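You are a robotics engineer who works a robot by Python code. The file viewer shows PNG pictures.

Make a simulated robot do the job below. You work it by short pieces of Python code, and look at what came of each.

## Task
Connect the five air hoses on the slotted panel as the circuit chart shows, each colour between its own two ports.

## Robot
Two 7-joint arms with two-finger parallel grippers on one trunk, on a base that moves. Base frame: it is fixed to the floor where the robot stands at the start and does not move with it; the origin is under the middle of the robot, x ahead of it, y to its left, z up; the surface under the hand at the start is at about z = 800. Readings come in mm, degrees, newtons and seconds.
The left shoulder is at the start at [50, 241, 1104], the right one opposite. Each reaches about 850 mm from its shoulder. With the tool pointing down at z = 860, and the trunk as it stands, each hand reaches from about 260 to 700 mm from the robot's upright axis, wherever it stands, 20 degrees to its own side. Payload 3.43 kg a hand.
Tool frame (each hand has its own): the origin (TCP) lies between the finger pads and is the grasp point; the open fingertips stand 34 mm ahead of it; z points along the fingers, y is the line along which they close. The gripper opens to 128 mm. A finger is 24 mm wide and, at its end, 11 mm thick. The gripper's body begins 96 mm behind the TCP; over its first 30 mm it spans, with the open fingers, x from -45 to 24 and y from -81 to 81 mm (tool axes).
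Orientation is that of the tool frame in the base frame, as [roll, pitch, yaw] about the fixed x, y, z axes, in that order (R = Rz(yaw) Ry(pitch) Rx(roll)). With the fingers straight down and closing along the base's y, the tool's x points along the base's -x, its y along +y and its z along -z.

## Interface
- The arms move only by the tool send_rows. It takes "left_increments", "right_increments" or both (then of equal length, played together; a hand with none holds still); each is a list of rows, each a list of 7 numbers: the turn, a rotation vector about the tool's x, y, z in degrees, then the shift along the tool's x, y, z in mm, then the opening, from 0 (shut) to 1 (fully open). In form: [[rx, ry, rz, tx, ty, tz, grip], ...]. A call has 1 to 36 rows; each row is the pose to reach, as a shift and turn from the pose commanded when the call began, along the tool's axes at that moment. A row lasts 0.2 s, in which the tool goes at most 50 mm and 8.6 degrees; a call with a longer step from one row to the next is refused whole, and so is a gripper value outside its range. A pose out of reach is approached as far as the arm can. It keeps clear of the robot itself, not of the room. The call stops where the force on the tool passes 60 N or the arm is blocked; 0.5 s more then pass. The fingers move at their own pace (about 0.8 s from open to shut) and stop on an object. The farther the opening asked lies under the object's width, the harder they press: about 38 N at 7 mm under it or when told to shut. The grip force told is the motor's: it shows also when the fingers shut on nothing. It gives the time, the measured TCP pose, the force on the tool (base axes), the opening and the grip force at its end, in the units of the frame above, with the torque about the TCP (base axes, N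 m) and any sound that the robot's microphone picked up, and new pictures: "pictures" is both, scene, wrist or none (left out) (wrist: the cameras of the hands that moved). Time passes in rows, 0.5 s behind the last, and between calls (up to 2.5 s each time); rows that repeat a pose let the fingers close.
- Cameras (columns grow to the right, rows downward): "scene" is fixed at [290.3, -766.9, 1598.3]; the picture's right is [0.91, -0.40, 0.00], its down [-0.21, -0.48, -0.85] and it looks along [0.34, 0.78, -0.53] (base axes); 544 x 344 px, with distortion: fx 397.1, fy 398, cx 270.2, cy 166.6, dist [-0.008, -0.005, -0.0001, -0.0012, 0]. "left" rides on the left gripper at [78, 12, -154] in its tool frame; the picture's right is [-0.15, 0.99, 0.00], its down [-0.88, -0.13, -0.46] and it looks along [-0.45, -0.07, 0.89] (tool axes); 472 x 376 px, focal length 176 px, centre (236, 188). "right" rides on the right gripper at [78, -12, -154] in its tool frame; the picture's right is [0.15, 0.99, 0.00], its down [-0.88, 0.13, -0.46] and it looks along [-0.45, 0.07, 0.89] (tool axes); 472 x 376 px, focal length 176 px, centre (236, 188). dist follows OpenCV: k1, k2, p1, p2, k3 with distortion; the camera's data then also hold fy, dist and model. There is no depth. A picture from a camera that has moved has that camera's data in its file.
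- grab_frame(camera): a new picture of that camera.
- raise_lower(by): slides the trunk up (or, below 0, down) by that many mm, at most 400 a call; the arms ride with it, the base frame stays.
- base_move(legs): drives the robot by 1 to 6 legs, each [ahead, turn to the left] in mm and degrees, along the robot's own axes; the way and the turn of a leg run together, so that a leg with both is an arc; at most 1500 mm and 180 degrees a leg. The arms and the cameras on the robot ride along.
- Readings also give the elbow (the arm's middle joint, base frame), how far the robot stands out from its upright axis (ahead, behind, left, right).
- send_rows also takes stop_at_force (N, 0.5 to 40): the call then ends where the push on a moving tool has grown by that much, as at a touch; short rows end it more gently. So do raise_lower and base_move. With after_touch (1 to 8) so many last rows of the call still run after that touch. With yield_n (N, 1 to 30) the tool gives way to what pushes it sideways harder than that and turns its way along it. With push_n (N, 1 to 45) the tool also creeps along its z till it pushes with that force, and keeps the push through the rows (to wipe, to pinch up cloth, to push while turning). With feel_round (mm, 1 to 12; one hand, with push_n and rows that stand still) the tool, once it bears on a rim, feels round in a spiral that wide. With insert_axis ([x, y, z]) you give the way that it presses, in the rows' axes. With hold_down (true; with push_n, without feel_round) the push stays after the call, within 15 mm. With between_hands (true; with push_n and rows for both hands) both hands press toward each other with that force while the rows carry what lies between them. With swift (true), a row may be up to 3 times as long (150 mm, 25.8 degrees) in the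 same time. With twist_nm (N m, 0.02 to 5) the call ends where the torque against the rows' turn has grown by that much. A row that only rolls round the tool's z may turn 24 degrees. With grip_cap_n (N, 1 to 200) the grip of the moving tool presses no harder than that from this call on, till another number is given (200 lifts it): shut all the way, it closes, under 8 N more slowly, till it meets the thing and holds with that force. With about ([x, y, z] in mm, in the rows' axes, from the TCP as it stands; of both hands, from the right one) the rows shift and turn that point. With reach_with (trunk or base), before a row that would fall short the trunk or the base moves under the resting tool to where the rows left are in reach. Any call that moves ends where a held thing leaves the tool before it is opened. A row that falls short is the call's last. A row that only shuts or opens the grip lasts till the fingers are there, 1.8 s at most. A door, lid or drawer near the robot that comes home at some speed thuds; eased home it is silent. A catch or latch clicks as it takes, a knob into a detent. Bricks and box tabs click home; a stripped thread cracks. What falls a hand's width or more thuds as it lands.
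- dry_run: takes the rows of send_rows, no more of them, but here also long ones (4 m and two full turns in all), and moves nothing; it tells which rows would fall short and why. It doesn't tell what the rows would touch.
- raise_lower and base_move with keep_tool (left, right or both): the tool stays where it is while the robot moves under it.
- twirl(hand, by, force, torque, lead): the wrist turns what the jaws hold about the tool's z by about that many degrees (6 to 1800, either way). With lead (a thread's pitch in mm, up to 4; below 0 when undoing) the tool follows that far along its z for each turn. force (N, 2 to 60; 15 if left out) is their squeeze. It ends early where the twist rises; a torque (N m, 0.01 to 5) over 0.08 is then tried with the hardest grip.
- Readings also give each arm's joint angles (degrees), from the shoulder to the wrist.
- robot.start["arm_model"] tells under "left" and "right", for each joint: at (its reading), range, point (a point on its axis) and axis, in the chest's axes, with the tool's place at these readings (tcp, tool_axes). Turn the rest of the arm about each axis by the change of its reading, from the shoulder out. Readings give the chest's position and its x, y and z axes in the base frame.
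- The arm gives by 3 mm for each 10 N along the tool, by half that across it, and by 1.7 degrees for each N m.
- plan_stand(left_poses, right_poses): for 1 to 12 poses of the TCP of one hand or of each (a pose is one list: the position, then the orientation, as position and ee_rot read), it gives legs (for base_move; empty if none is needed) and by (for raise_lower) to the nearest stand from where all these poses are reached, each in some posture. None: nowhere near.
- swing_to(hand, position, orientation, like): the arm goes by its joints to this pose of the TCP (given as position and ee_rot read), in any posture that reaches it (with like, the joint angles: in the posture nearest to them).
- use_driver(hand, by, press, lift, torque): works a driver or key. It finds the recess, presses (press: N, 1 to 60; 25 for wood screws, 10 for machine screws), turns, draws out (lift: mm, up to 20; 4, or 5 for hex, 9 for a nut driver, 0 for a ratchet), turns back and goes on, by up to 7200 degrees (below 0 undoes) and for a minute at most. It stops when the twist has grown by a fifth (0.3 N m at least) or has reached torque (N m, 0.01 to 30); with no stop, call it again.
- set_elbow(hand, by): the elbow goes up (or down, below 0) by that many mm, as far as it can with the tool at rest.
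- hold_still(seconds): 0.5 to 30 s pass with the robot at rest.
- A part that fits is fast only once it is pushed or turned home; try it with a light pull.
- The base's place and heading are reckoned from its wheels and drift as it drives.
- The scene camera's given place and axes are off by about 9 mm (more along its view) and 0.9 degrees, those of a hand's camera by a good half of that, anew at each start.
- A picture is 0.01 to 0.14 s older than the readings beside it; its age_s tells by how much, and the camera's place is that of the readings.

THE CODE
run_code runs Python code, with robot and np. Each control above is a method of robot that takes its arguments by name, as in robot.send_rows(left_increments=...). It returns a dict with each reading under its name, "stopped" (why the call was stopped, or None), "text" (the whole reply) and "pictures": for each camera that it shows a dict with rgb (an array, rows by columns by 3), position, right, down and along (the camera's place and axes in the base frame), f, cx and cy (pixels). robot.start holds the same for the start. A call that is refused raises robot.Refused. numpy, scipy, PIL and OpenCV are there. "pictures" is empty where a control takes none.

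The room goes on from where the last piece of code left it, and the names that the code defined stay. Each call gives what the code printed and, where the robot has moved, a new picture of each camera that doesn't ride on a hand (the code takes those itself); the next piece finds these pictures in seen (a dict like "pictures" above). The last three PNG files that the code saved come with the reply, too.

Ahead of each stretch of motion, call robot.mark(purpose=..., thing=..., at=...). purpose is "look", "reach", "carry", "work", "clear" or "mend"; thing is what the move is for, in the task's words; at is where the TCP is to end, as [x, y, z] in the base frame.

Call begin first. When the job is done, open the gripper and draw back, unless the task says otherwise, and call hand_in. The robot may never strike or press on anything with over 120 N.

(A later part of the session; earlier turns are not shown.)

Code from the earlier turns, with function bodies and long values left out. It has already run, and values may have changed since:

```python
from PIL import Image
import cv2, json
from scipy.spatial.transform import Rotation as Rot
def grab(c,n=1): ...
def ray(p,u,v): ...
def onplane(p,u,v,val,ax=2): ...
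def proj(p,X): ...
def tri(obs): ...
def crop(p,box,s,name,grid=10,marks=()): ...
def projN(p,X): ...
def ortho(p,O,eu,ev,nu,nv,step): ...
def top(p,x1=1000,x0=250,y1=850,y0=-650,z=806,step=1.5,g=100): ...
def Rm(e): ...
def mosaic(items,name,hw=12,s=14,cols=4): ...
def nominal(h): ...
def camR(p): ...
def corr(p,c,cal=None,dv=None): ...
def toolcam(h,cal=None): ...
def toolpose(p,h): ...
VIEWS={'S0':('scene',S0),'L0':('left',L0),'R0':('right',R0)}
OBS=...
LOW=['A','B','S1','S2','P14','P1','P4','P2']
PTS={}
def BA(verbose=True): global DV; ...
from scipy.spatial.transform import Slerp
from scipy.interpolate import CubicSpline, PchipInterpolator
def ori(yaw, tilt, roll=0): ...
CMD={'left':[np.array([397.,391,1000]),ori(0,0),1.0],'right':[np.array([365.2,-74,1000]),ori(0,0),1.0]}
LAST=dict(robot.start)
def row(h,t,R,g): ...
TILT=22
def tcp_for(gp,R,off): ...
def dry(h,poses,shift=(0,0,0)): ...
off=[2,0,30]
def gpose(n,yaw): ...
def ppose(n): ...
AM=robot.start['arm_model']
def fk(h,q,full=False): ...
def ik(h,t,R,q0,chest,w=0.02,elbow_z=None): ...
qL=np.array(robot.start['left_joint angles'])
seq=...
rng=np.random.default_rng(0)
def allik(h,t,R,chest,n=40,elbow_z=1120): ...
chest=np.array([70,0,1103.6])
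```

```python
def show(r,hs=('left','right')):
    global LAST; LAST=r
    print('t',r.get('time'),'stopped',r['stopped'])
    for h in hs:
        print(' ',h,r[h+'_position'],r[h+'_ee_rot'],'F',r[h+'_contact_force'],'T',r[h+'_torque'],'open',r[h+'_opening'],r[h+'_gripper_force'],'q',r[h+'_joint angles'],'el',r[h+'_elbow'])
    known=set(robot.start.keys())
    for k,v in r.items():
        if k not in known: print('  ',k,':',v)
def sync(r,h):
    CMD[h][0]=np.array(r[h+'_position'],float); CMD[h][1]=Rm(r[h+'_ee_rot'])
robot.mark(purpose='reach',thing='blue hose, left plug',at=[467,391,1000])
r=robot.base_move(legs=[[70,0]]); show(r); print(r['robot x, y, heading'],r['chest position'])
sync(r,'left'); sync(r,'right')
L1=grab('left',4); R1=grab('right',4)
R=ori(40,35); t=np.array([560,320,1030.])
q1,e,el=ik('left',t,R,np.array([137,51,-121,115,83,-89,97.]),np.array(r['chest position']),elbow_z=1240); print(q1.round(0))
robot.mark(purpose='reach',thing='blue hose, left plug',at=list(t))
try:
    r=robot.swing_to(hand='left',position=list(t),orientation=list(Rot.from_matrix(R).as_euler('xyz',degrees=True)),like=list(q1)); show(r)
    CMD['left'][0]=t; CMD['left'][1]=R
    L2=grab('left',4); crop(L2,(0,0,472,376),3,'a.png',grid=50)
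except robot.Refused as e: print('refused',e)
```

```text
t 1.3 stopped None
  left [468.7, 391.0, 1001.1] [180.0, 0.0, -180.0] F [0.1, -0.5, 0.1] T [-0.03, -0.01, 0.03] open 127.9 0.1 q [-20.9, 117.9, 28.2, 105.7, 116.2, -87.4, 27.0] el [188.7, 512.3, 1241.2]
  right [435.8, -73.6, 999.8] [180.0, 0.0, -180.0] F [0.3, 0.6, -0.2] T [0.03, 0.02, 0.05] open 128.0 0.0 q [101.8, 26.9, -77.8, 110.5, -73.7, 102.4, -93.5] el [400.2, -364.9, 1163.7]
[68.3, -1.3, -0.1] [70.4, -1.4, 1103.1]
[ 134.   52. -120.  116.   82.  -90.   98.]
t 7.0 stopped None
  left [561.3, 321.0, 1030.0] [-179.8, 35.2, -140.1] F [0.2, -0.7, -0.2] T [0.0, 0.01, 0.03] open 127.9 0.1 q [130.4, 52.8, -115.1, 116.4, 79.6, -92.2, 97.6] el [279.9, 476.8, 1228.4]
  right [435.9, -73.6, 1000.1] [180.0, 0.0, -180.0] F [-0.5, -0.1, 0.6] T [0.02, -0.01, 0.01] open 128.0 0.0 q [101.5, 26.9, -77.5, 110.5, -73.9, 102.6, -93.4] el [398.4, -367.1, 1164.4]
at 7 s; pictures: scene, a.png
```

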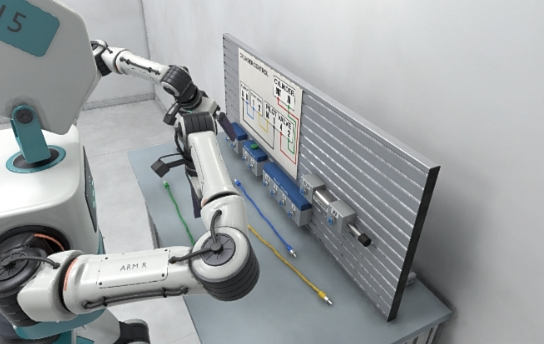

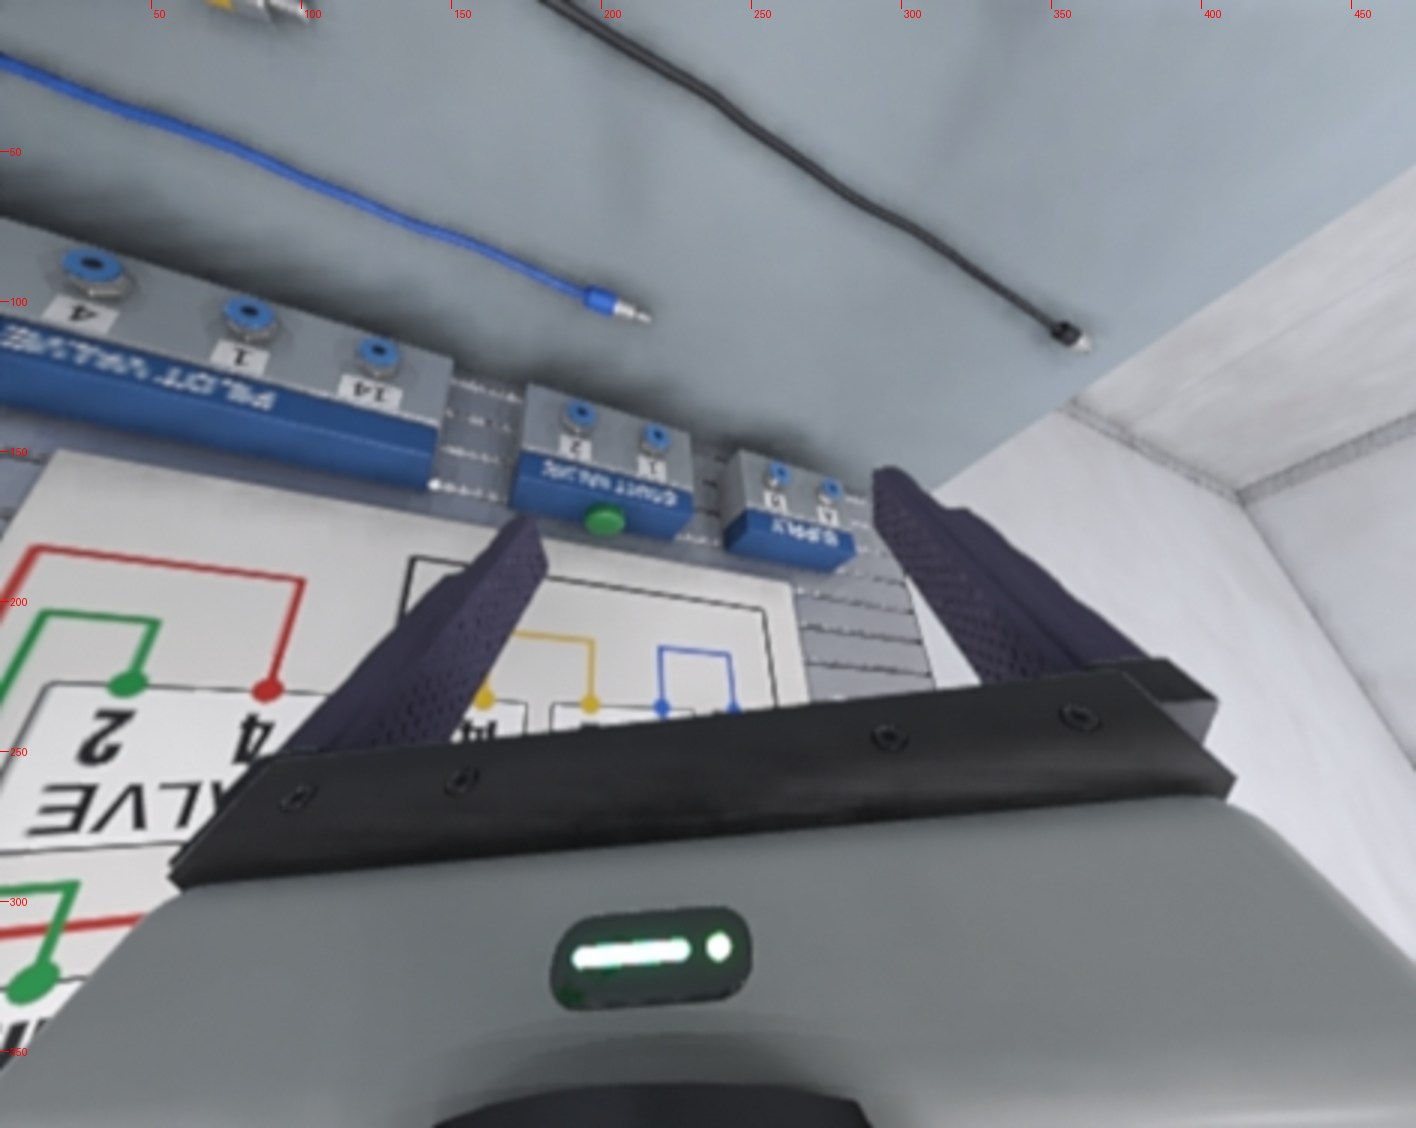

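```python
Image.fromarray(L2['rgb'][70:200,0:310][::-1,::-1]).resize((310*5,130*5),Image.BICUBIC).save('a.png')
VIEWS.update({'L1':('left',L1),'R1':('right',R1),'L2':('left',L2)})
def cam(v): return corr(VIEWS[v][1],VIEWS[v][0],None,DV.get(v))
def visible(v,names):
    c=cam(v); out=[]
    for n in names:
        if (PTS[n]-c['position'])@c['along']<=0: continue
        u=proj(c,PTS[n])
        if 2<u[0]<c['rgb'].shape[1]-3 and 2<u[1]<c['rgb'].shape[0]-3: out.append((VIEWS[v][1],u[0],u[1],f'{v} {n} {u[0]:.1f} {u[1]:.1f}'))
    return out
mosaic(visible('L2',LOW+['bL','kL']),'b.png')
mosaic(visible('L1',['gL','gR','kL','kR','bL','yL','yR','tNL','IN','OUT','P2'])+visible('R1',['gL','gR','kR','A','B','yL']),'c.png')
```

```text
at 7 s; pictures: a.png, b.png, c.png
```

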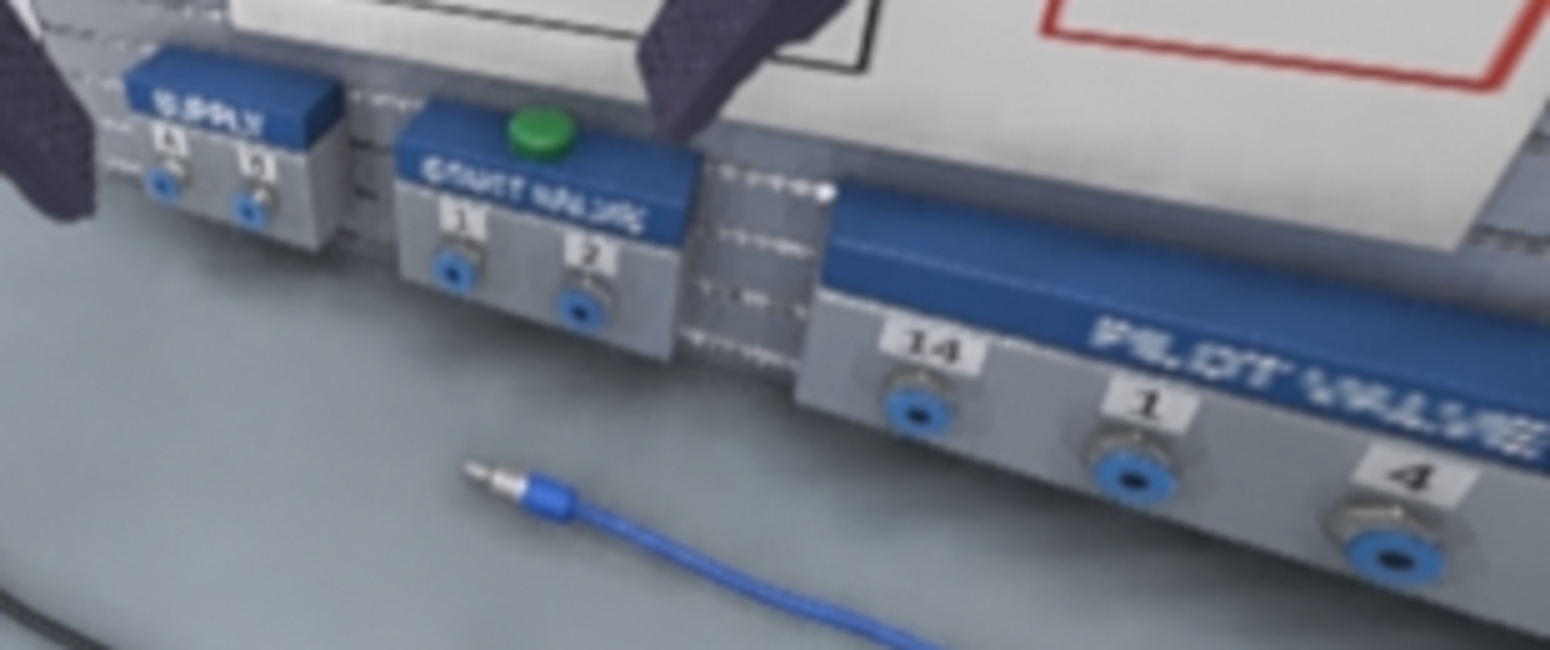

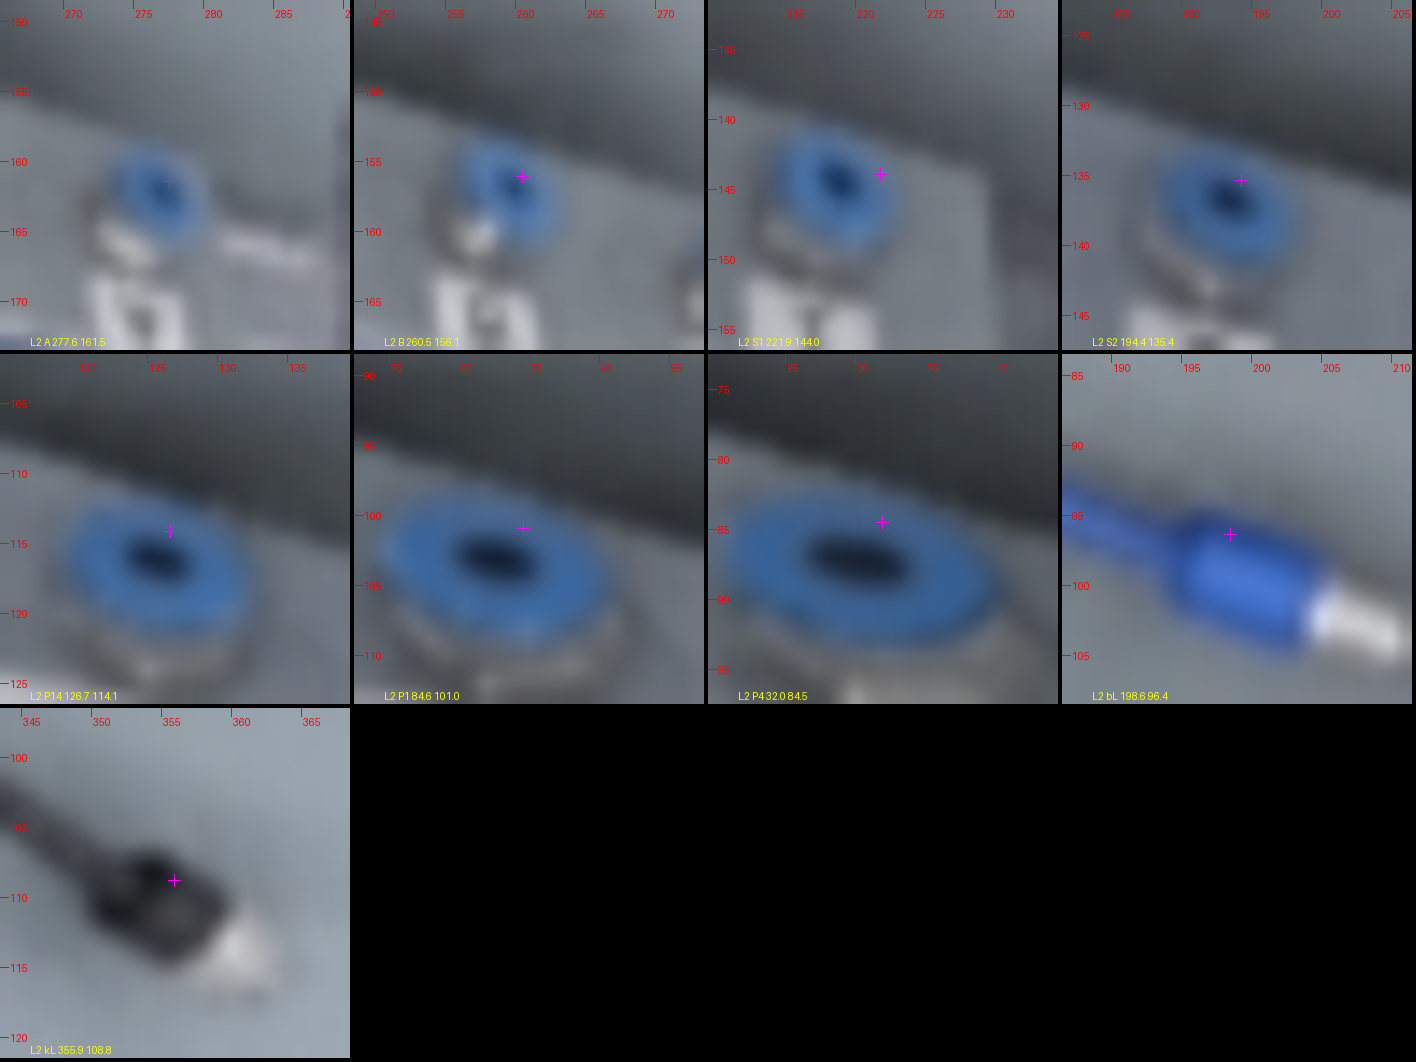

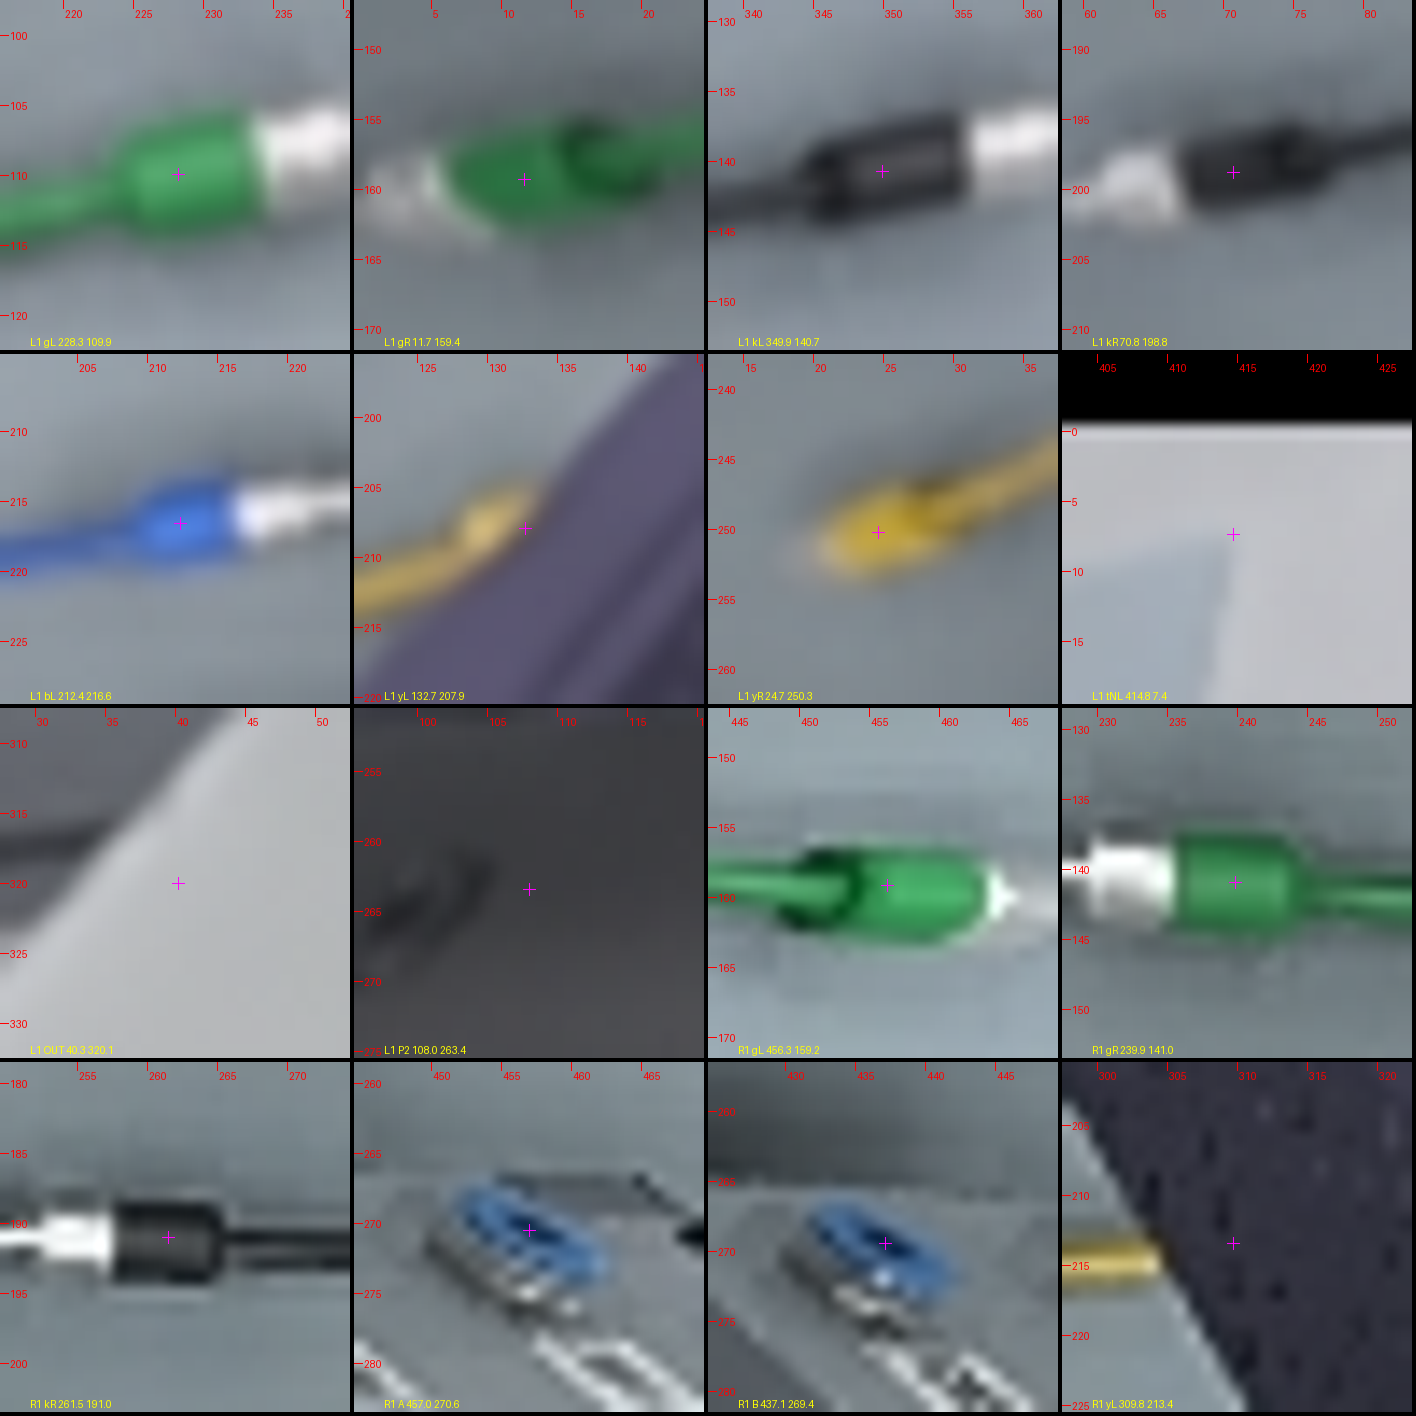

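```python
from scipy import ndimage as ndi
def hole(p,u,v,r=4):
    a=p['rgb'].astype(float); s=6; hw=14
    u0,v0=int(round(u)),int(round(v))
    sub=cv2.getRectSubPix(a.astype(np.float32),(2*hw+1,2*hw+1),(u0,v0))
    big=cv2.resize(sub,None,fx=s,fy=s,interpolation=cv2.INTER_CUBIC)
    yy,xx=np.mgrid[:big.shape[0],:big.shape[1]]; U=(xx+0.5)/s-0.5-hw+u0; V=(yy+0.5)/s-0.5-hw+v0
    lum=big[...,2]*0.6+big[...,1]*0.4
    blue=(big[...,2]-big[...,0])
    ring=ndi.binary_fill_holes(blue>0.55*np.percentile(blue[(U-u)**2+(V-v)**2<(r+4)**2],95))
    m=((U-u)**2+(V-v)**2<r*r)&ndi.binary_erosion(ring,iterations=4)
    if not m.any(): return None
    i=np.argmin(np.where(m,lum,1e9)); lo=lum.flat[i]; hi=np.percentile(lum[ring],70)
    lab,_=ndi.label((lum<lo+0.55*(hi-lo))&ring); mm=lab==lab.flat[i]
    w=(lo+0.55*(hi-lo)-lum)*mm; w=np.minimum(w,0.3*(hi-lo))
    return (U*w).sum()/w.sum(),(V*w).sum()/w.sum()
def addports(v,names,r=4,sig=0.25,name='b.png',extra=[]):
    its=[]
    for p,u,w,lab in visible(v,names):
        n=lab.split()[1]; hc=hole(p,u,w,r)
        if hc is None: print('none',n); continue
        OBS[:]=[o for o in OBS if not(o[0]==v and o[1]==n)]
        OBS.append((v,n,hc[0],hc[1],sig)); its.append((p,hc[0],hc[1],f'{v} {n} {hc[0]:.1f} {hc[1]:.1f}'))
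        print(n,'pred-meas',np.round([u-hc[0],w-hc[1]],1))
    if name: mosaic(its+extra,name,s=10,cols=5)
addports('L2',LOW,r=4.5)
OBS+= [('L2','bL',199.2,99.8),('L2','kL',354.9,110.8),('L1','gL',228.3,110),('L1','gR',13,159),('L1','kL',350,140.9),('L1','kR',71.3,198.7),('L1','bL',212.6,216.5),('L1','yR',25.5,250),('L1','tNL',414.8,6.9),
('R1','gL',455.7,159.6),('R1','gR',239.9,141),('R1','kR',261.4,191.3),('R1','A',457.1,270.9),('R1','B',437,269.6)]
BA()
```

```text
A pred-meas [ 0.4 -0.7]
B pred-meas [ 0.6 -0.8]
S1 pred-meas [ 2.9 -0.5]
S2 pred-meas [ 0.9 -1.4]
P14 pred-meas [ 0.9 -2.1]
P1 pred-meas [ 1.9 -2.3]
P4 pred-meas [ 1.7 -2.8]
  res ('L2', 'bL') [-0.1 -0.8]
cost 29.7 {'left': array([ 1.5 ,  1.22, -0.3 , -0.2 ,  0.16, -0.25]), 'right': array([-1.69,  6.19, -3.46, -0.25,  0.18, -0.08]), 'scene': array([ 2.41,  4.57,  4.83, -0.71, -0.35, -1.52])}
{'sx': (np.float64(23.42), np.float64(1.11)), 'sz': (np.float64(-104.8), np.float64(1.24)), 'sa': (np.float64(28.56), np.float64(0.52)), 'sb': (np.float64(52.05), np.float64(0.94)), 'fx': (np.float64(11.28), np.float64(0.17)), 'fz': (np.float64(33.36), np.float64(0.73)), 'yaw': (np.float64(4.05), np.float64(0.14)), 'px': (np.float64(709.49), np.float64(1.55)), 'pz': (np.float64(855.16), np.float64(1.46)), 'cx': (np.float64(709.74), np.float64(1.54)), 'cz': (np.float64(970.99), np.float64(1.41)), 'tz': (np.float64(797.06), np.float64(1.35))}
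A [671.5 537.4 855.2] [1.6 1.9 1.5]
B [675.3 483.3 855.1] [1.5 1.7 1.5]
IN [ 720.2 -148.6  971. ] [1.6 1.6 1.4]
OUT [710.9 -15.7 971. ] [1.6 1.9 1.4]
P1 [698.8 151.1 855.2] [1.5 0.9 1.5]
P14 [694.8 207.2 855.1] [1.5 0.9 1.5]
P2 [706.7  39.2 855.2] [1.5 1.8 1.5]
P4 [702.8  94.8 855.2] [1.5 1.  1.5]
S1 [682.8 376.6 855.2] [1.5 1.2 1.5]
S2 [686.7 321.7 855.1] [1.5 1.  1.5]
bL [639.2 312.7 804.8] [1.4 0.8 1.4]
bR [669.8 -41.  804.6] [1.8 2.  1.5]
gL [409.3 388.  804.5] [0.8 0.8 1.3]
gR [438.9 -66.6 804.2] [1.  0.8 1.4]
kL [497.6 615.7 804.5] [1.  1.5 1.5]
kR [543.6   0.  804.8] [1.1 0.7 1.3]
tNL [309.7 685.2 797.1] [1.  1.6 1.4]
yL [587.4 130.8 804.6] [1.7 2.1 1.5]
yR [ 677.7 -216.   804.5] [1.7 1.6 1.5]
at 7 s; pictures: b.png
```

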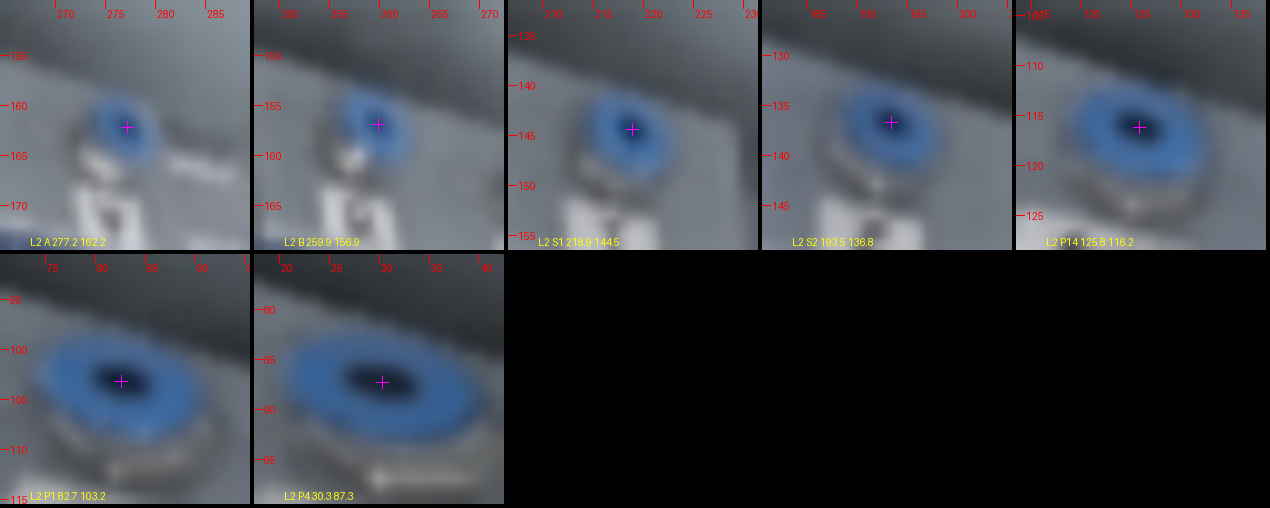

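```python
cS,cL=cam('S0'),cam('L2')
for n,a,b in [('button',(253.8,145.6),(201.3,173.5)),('blk corner R',(272.9,148.8),(137,185.5)),('blk corner L',(242.8,119),(254,203)),('red c',(279.8,150),(100.7,192.7)),('chart BR',(296,179),(19,149.7)),
  ('start cap TFR',(257,156.7),(170,160.5)),('start BFR',(256.3,175.7),(175.7,127.3)),('pilot TFL',(262.7,165),(144,152)),('supply BFR',(237.5,153),(246,149.5))]:
    print(n,*[np.round(x,1) for x in tri([(cS,*a),(cL,*b)])])
```

```text
button [715.3 351.2 915.3] [[ 0.  -0.1]
 [-0.  -0.2]]
blk corner R [740.9 245.5 954.5] [[ 0.  -0.2]
 [-0.1 -0.3]]
blk corner L [723.7 486.9 953.9] [[-0.  -0.2]
 [-0.1 -0.3]]
red c [744.3 199.7 975.1] [[ 0.1 -0.4]
 [-0.2 -0.8]]
chart BR [752.4  97.1 927.7] [[-0.1  0.2]
 [ 0.1  0.5]]
start cap TFR [702.6 286.  911.9] [[ 0.2 -0.5]
 [-0.1 -1.1]]
start BFR [700.8 289.6 832.4] [[ 0.  -0. ]
 [ 0.  -0.1]]
pilot TFL [706.5 243.5 904.6] [[ 0.4 -0.8]
 [-0.2 -1.8]]
supply BFR [689.  454.8 833.3] [[-0.   0.1]
 [-0.   0.1]]
at 7 s; pictures: none, as the robot has not moved
```

```python
def mkrows(h,wps,v=30,w=6.5,ease=True,nmin=1):
    # wps: list of (t,R,g); smooth path from the commanded pose
    P_=[CMD[h][0]]+[np.array(x[0],float) for x in wps]; Rs=[CMD[h][1]]+[x[1] for x in wps]; gs=[CMD[h][2]]+[x[2] for x in wps]
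    d=[max(np.linalg.norm(P_[i+1]-P_[i])/v,np.degrees(Rot.from_matrix(Rs[i].T@Rs[i+1]).magnitude())/w,1e-3) for i in range(len(wps))]
    s=np.concatenate([[0],np.cumsum(d)])
    if len(wps)>1:
        from scipy.interpolate import CubicHermiteSpline
        Pn=np.array(P_); pc=PchipInterpolator(s,Pn); sp=pc
    else: sp=lambda x: P_[0]+(P_[1]-P_[0])*x/s[-1]
    sl=Slerp(s,Rot.from_matrix(np.array(Rs)))
    n=max(nmin,int(np.ceil(s[-1]+(1.5 if ease else 0))))
    while True:
        if ease and n>3:
            ww=np.ones(n); ww[0]=0.5; ww[-1]=0.35; ww[-2]=0.7
        else: ww=np.ones(n)
        ss=np.minimum(np.cumsum(ww)/ww.sum()*s[-1],s[-1])
        poses=[(sp(x),sl(x).as_matrix(),float(np.interp(x,s,gs))) for x in ss]
        prev=(P_[0],Rs[0]); ok=True
        for t,R,g in poses:
            if np.linalg.norm(t-prev[0])>49 or np.degrees(Rot.from_matrix(prev[1].T@R).magnitude())>8.4: ok=False
            prev=(t,R)
        if ok: break
        n+=1
    return poses
def send(h,poses,quiet=False,**kw):
    rows=[row(h,*p) for p in poses]
    r=robot.send_rows(**{h+'_increments':rows},**kw)
    CMD[h]=[np.array(poses[-1][0],float),poses[-1][1],poses[-1][2]]
    err=np.array(r[h+'_position'])-CMD[h][0]; ea=np.degrees(Rot.from_matrix(Rm(r[h+'_ee_rot'])@CMD[h][1].T).as_rotvec())
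    if r['stopped'] or 'push_n' in kw or 'yield_n' in kw: sync(r,h)
    if not quiet: show(r,(h,)); print('  err',err.round(1),ea.round(1),'rows',len(rows))
    return r
def check(h,poses):
    r=robot.dry_run(**{h+'_increments':[row(h,*p) for p in poses]}); ok='every row is in reach' in r['text']
    if not ok: print(r['text'])
    return ok
def go(h,wps,v=30,w=6.5,**kw):
    poses=mkrows(h,wps,v,w)
    assert len(poses)<=36, len(poses)
    assert check(h,poses)
    return send(h,poses,**kw)
def newview(h,n=4):
    k=h[0].upper(); i=max(int(v[1:]) for v in VIEWS if v[0]==k)+1; v=k+str(i)
    VIEWS[v]=(h,grab(h,n)); return v
def full(v,name='a.png',s=3,marks=()):
    p=VIEWS[v][1]; crop(p,(0,0,p['rgb'].shape[1],p['rgb'].shape[0]),s,name,grid=50,marks=marks)
c=cam('L2'); a=onplane(c,199.2,99.8,804.7); b=onplane(c,216.3,105.5,804.7); print(a,b,np.linalg.norm(b-a),np.degrees(np.arctan2(b[1]-a[1],b[0]-a[0])))
TILT=20; OFF=np.array([3.5,0,30.8])
yw=np.degrees(np.arctan2(b[1]-a[1],b[0]-a[0]))
R=ori(yw,TILT); t=tcp_for(PTS['bL']+[-3,-8,45],R,OFF)
robot.mark(purpose='reach',thing='blue hose, left plug',at=list(tcp_for(PTS['bL'],R,OFF)))
r=go('left',[((CMD['left'][0]+t)/2+[0,0,10],ori((40+yw)/2+8,26),0.4),(t,R,0.28)])
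v=newview('left'); print(v); full(v)
```

```text
[640.57833774 313.59568273 804.7       ] [635.51137008 347.17970877 804.7       ] 33.96411291167699 98.57975278623489
t 9.6 stopped None
  left [637.4, 297.3, 880.1] [179.9, 20.1, -81.7] F [-0.5, -0.5, -0.5] T [0.03, 0.01, 0.03] open 35.8 0.0 q [103.6, 27.5, -116.1, 67.3, 94.8, -91.1, 134.7] el [397.3, 369.7, 1159.5]
   left joints allow a turn about the tool's z of : [300.0, -40.0]
  err [ 0.1 -0.3  0.1] [ 0.1  0.1 -0.2] rows 11
L3
at 10 s; pictures: scene, a.png
```

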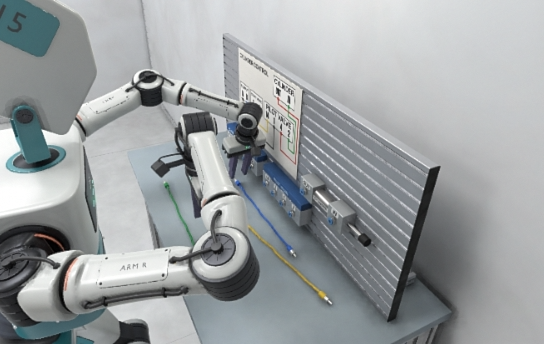

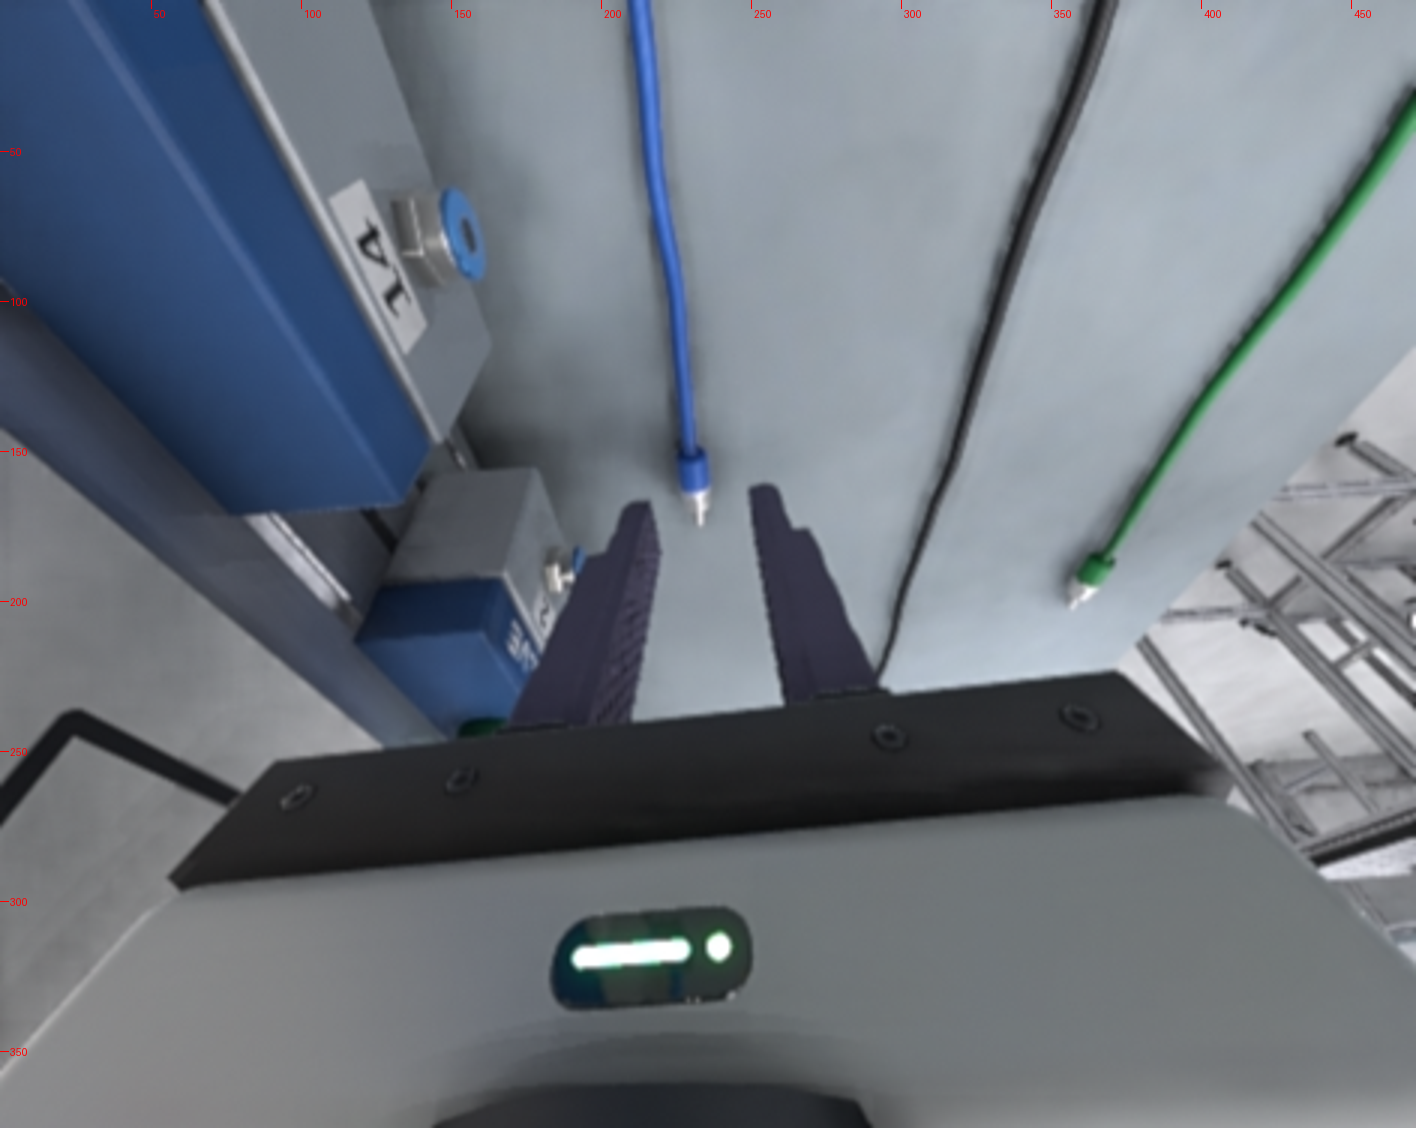

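```python
addports('L3',['P14'],r=6,name=None)
mosaic(visible('L3',['bL','gL','P14'])+[(VIEWS['L3'][1],232,166,'tip')],'b.png',hw=20,s=14,cols=2)
```

```text
P14 pred-meas [-5.7 -5. ]
at 10 s; pictures: b.png
```

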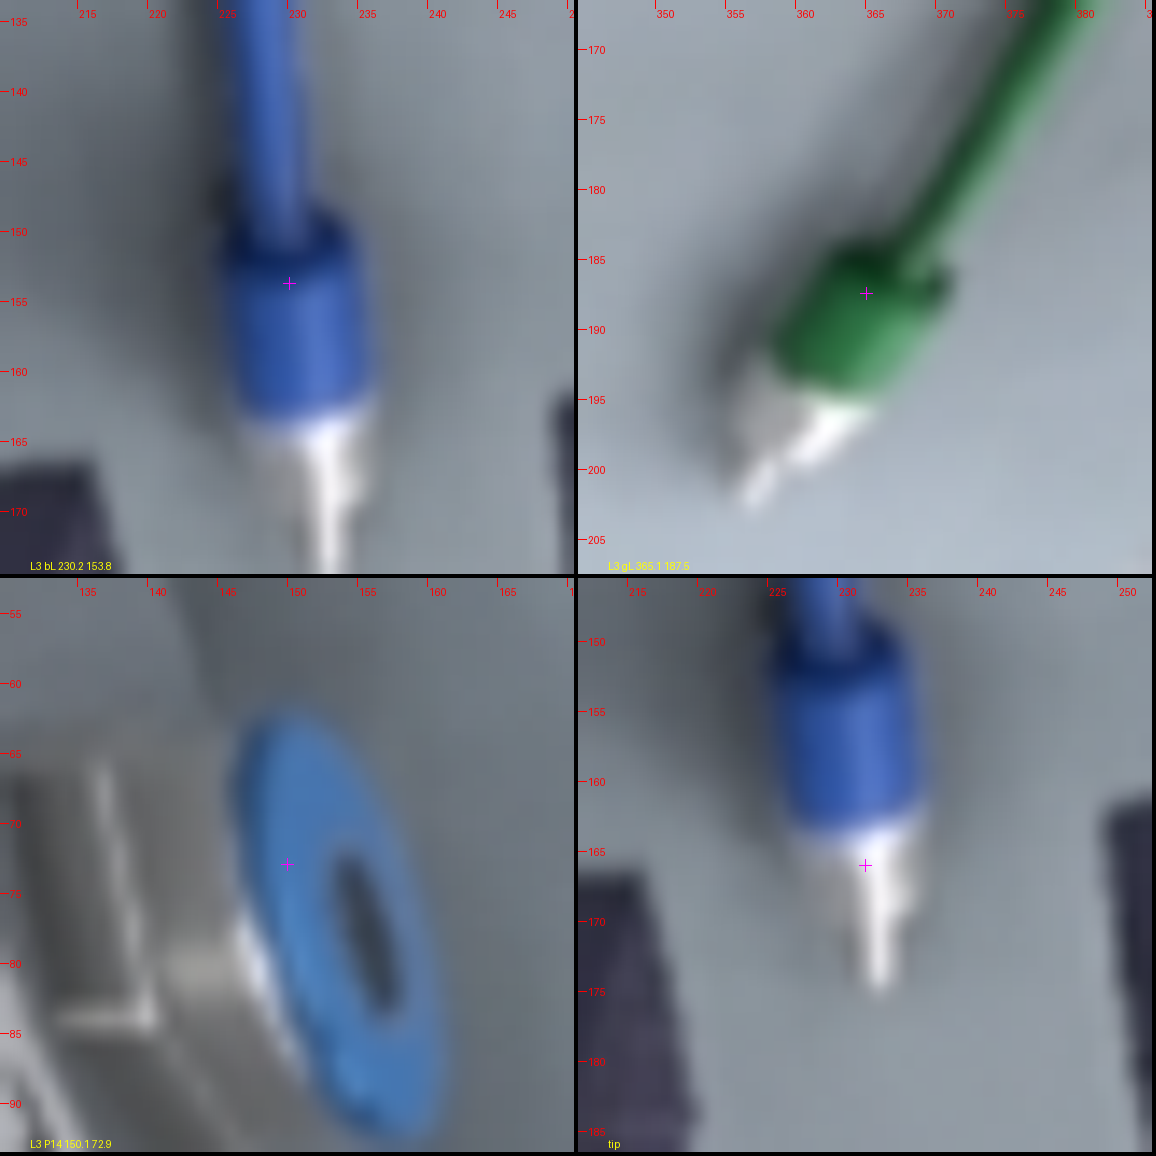

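```python
OBS+=[('L3','bL',230.6,155.5),('L3','gL',364.5,189.2)]
BA()
print({k:v.round(2) for k,v in DV.items()})
for v in VIEWS:
    if v[0]!='S': t,R=toolpose(VIEWS[v][1],VIEWS[v][0]); print(v,t.round(1),Rot.from_matrix(R).as_euler('xyz',degrees=True).round(2))
```

```text
res left f-- [0.7 0.2]
cost 37.4 {'left': array([ 1.33,  1.62, -0.96, -0.11,  0.22, -0.28]), 'right': array([-1.71,  6.51, -4.04, -0.22,  0.21, -0.11]), 'scene': array([ 0.85,  5.07,  8.42, -0.65, -0.38, -1.61])}
{'sx': (np.float64(23.66), np.float64(1.05)), 'sz': (np.float64(-105.68), np.float64(1.26)), 'sa': (np.float64(28.43), np.float64(0.51)), 'sb': (np.float64(51.83), np.float64(0.91)), 'fx': (np.float64(11.3), np.float64(0.17)), 'fz': (np.float64(33.0), np.float64(0.83)), 'yaw': (np.float64(4.08), np.float64(0.14)), 'px': (np.float64(707.09), np.float64(1.06)), 'pz': (np.float64(857.07), np.float64(1.39)), 'cx': (np.float64(708.41), np.float64(1.23)), 'cz': (np.float64(971.29), np.float64(1.38)), 'tz': (np.float64(797.68), np.float64(1.21))}
A [668.9 535.6 857.1] [1.1 1.6 1.4]
B [672.8 481.8 857.1] [1.  1.4 1.4]
IN [ 718.8 -146.1  971.3] [1.3 1.5 1.4]
OUT [709.4 -13.6 971.3] [1.2 1.9 1.4]
P1 [696.3 151.8 857.1] [0.9 0.8 1.4]
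P14 [692.1 207.8 857. ] [0.9 0.7 1.4]
P2 [704.3  39.6 857.1] [1.  1.7 1.4]
P4 [700.3  96.  857.1] [1.  0.9 1.4]
S1 [680.2 375.9 857.1] [1.  1.  1.4]
S2 [684.2 321.3 857. ] [0.9 0.9 1.4]
bL [638.7 313.2 805.3] [0.8 0.7 1.3]
bR [668.6 -38.8 805.2] [1.5 1.9 1.4]
gL [408.7 388.5 805.3] [0.6 0.7 1.2]
gR [438.6 -66.  804.7] [0.8 0.7 1.3]
kL [496.7 616.1 805.1] [0.8 1.2 1.4]
kR [543.1   0.9 805.4] [0.8 0.7 1.2]
tNL [308.7 685.8 797.7] [0.9 1.4 1.3]
yL [586.2 132.4 805.2] [1.4 2.1 1.4]
yR [ 676.6 -213.6  805.2] [1.3 1.4 1.4]
{'L0': array([ 0.2 ,  0.35,  0.5 ,  0.02, -0.06,  0.04]), 'R0': array([ 0.11,  0.26, -0.44, -0.03,  0.01, -0.  ]), 'L1': array([ 0.3 ,  0.51,  0.57, -0.03, -0.04, -0.  ]), 'R1': array([-0.01,  0.43, -0.03,  0.01,  0.02,  0.05]), 'L2': array([-1.37, -0.39, -0.64,  0.02,  0.13, -0.06]), 'L3': array([ 0.39, -1.71,  0.15, -0.05, -0.01,  0.05])}
L0 [396.8 391.1 999.4] [-179.98   -0.01 -179.94]
R0 [ 365.6  -73.5 1001.4] [-179.94    0.08 -179.97]
L1 [466.8 391.4 998.6] [ 179.96   -0.01 -179.94]
R1 [436.4 -74.4 999.2] [ 179.96    0.03 -179.99]
L2 [ 561.1  320.9 1030.5] [-179.9    35.25 -140.15]
L3 [637.4 297.2 879.3] [179.88  20.02 -81.58]
at 10 s; pictures: none, as the robot has not moved
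```

```python
def rawcam(v): return corr(VIEWS[v][1],VIEWS[v][0])
c=rawcam('L3'); a=onplane(c,230.6,155.5,805.3); b=onplane(c,232.8,174.3,805.3); yw=np.degrees(np.arctan2(b[1]-a[1],b[0]-a[0])); print(a,b,np.linalg.norm(b-a),yw)
R=ori(yw,TILT); gp=np.array([(a[0]+PTS['bL'][0])/2,(a[1]+PTS['bL'][1])/2-1.0,805.3]); t=tcp_for(gp,R,OFF)
print('lowest corner',(t+R@[12,0,34]).round(1))
poses=mkrows('left',[(t+[0,0,14],R,0.26),(t+[0,0,-3.0],R,0.26)],v=6)
r=send('left',poses,stop_at_force=3)
print('lowest corner now',(np.array(r['left_position'])+Rm(r['left_ee_rot'])@[12,0,34]).round(1))
v=newview('left'); print(v); crop(VIEWS[v][1],(170,120,300,240),8,'a.png')
```

```text
[638.66652787 315.0883171  805.3       ] [635.6064899  349.47698523 805.3       ] 34.524546746360116 95.08500914789994
lowest corner [639.3 306.3 799.4]
t 12.3 stopped stopped in row 10 (left hand): the force on the tool changed by as much as was asked; the commanded pose now lies on the row's line, as far along as the tool got
  left [640.2, 305.9, 836.8] [180.0, 20.0, -84.9] F [0.2, -0.2, 0.2] T [0.0, 0.01, 0.02] open 32.9 0.1 q [99.9, 28.3, -118.0, 67.8, 92.2, -85.5, 132.6] el [399.0, 369.4, 1142.1]
   left joints allow a turn about the tool's z of : [300.0, -40.0]
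   stopped in row 10 (left hand) : the force on the tool changed by as much as was asked; the commanded pose now lies on the row's line, as far along as the tool got
  err [ 0.9 -0.   4.4] [0. 0. 0.] rows 10
lowest corner now [640.2 306.3 800.7]
L4
at 12 s; pictures: scene, a.png
```

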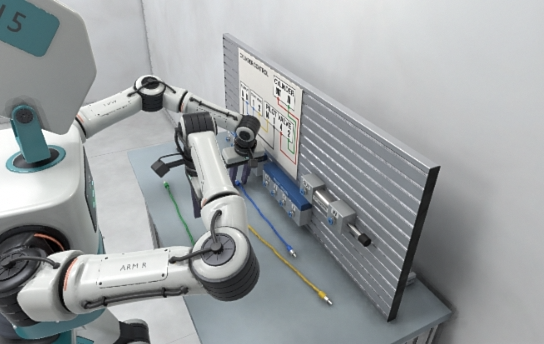

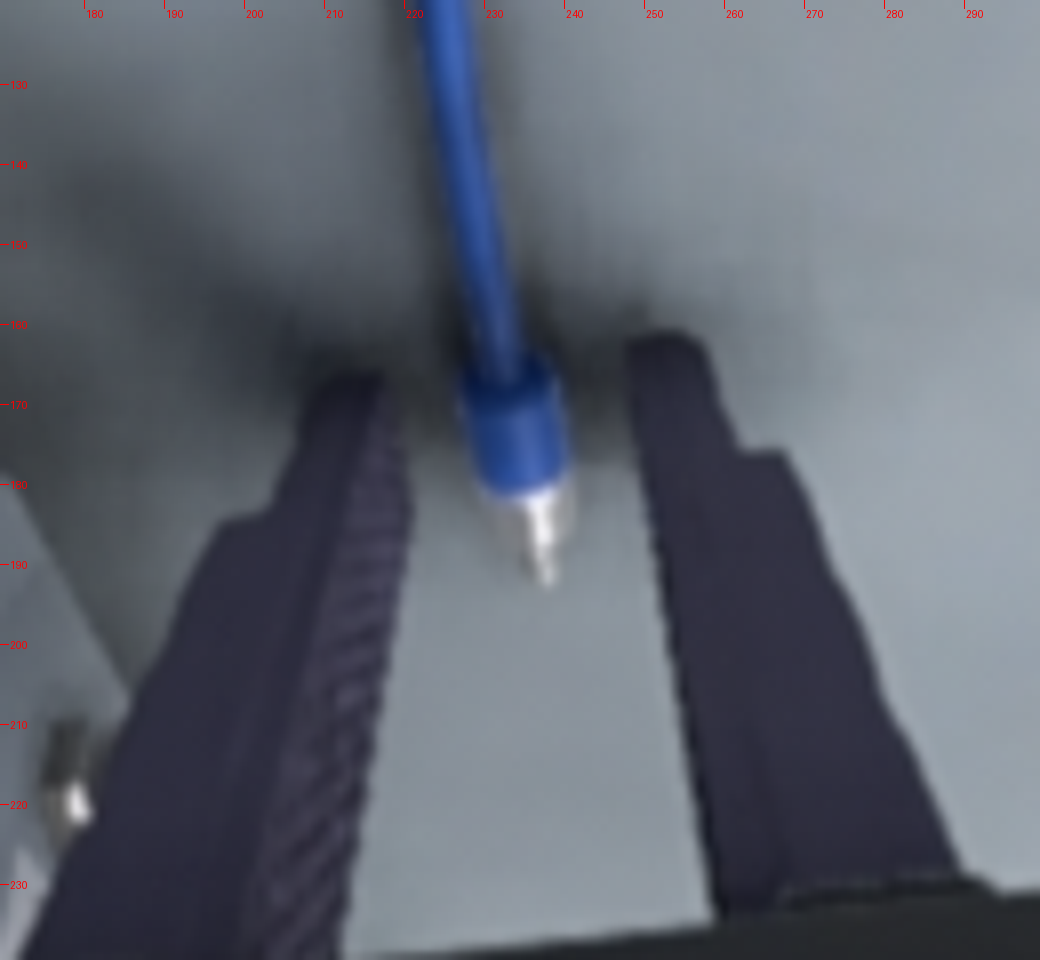

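```python
tt,RR=toolpose(VIEWS['L4'][1],'left'); print(tt.round(1),(tt+RR@[12,0,34]).round(1))
CMD['left'][0]=np.array([t[0],t[1],(tt[2]+CMD['left'][0][2])/2]); CMD['left'][1]=R
r=send('left',[(CMD['left'][0]+[0,0,0.3],R,0.0)])
v=newview('left'); print(v); crop(VIEWS[v][1],(200,140,270,210),14,'a.png',grid=5)
```

```text
[639.1 306.  836.2] [639.  306.4 800.1]
t 13.1 stopped None
  left [639.4, 306.6, 835.7] [180.0, 20.0, -84.9] F [-0.3, -0.3, 0.0] T [0.02, -0.02, -0.04] open 12.9 38.2 q [100.0, 28.5, -118.1, 68.1, 92.2, -85.5, 132.8] el [398.5, 374.1, 1144.0]
   left joints allow a turn about the tool's z of : [300.0, -40.0]
  err [ 0.1  0.7 -1.1] [-0.  0.  0.] rows 1
L5
at 13 s; pictures: scene, a.png
```

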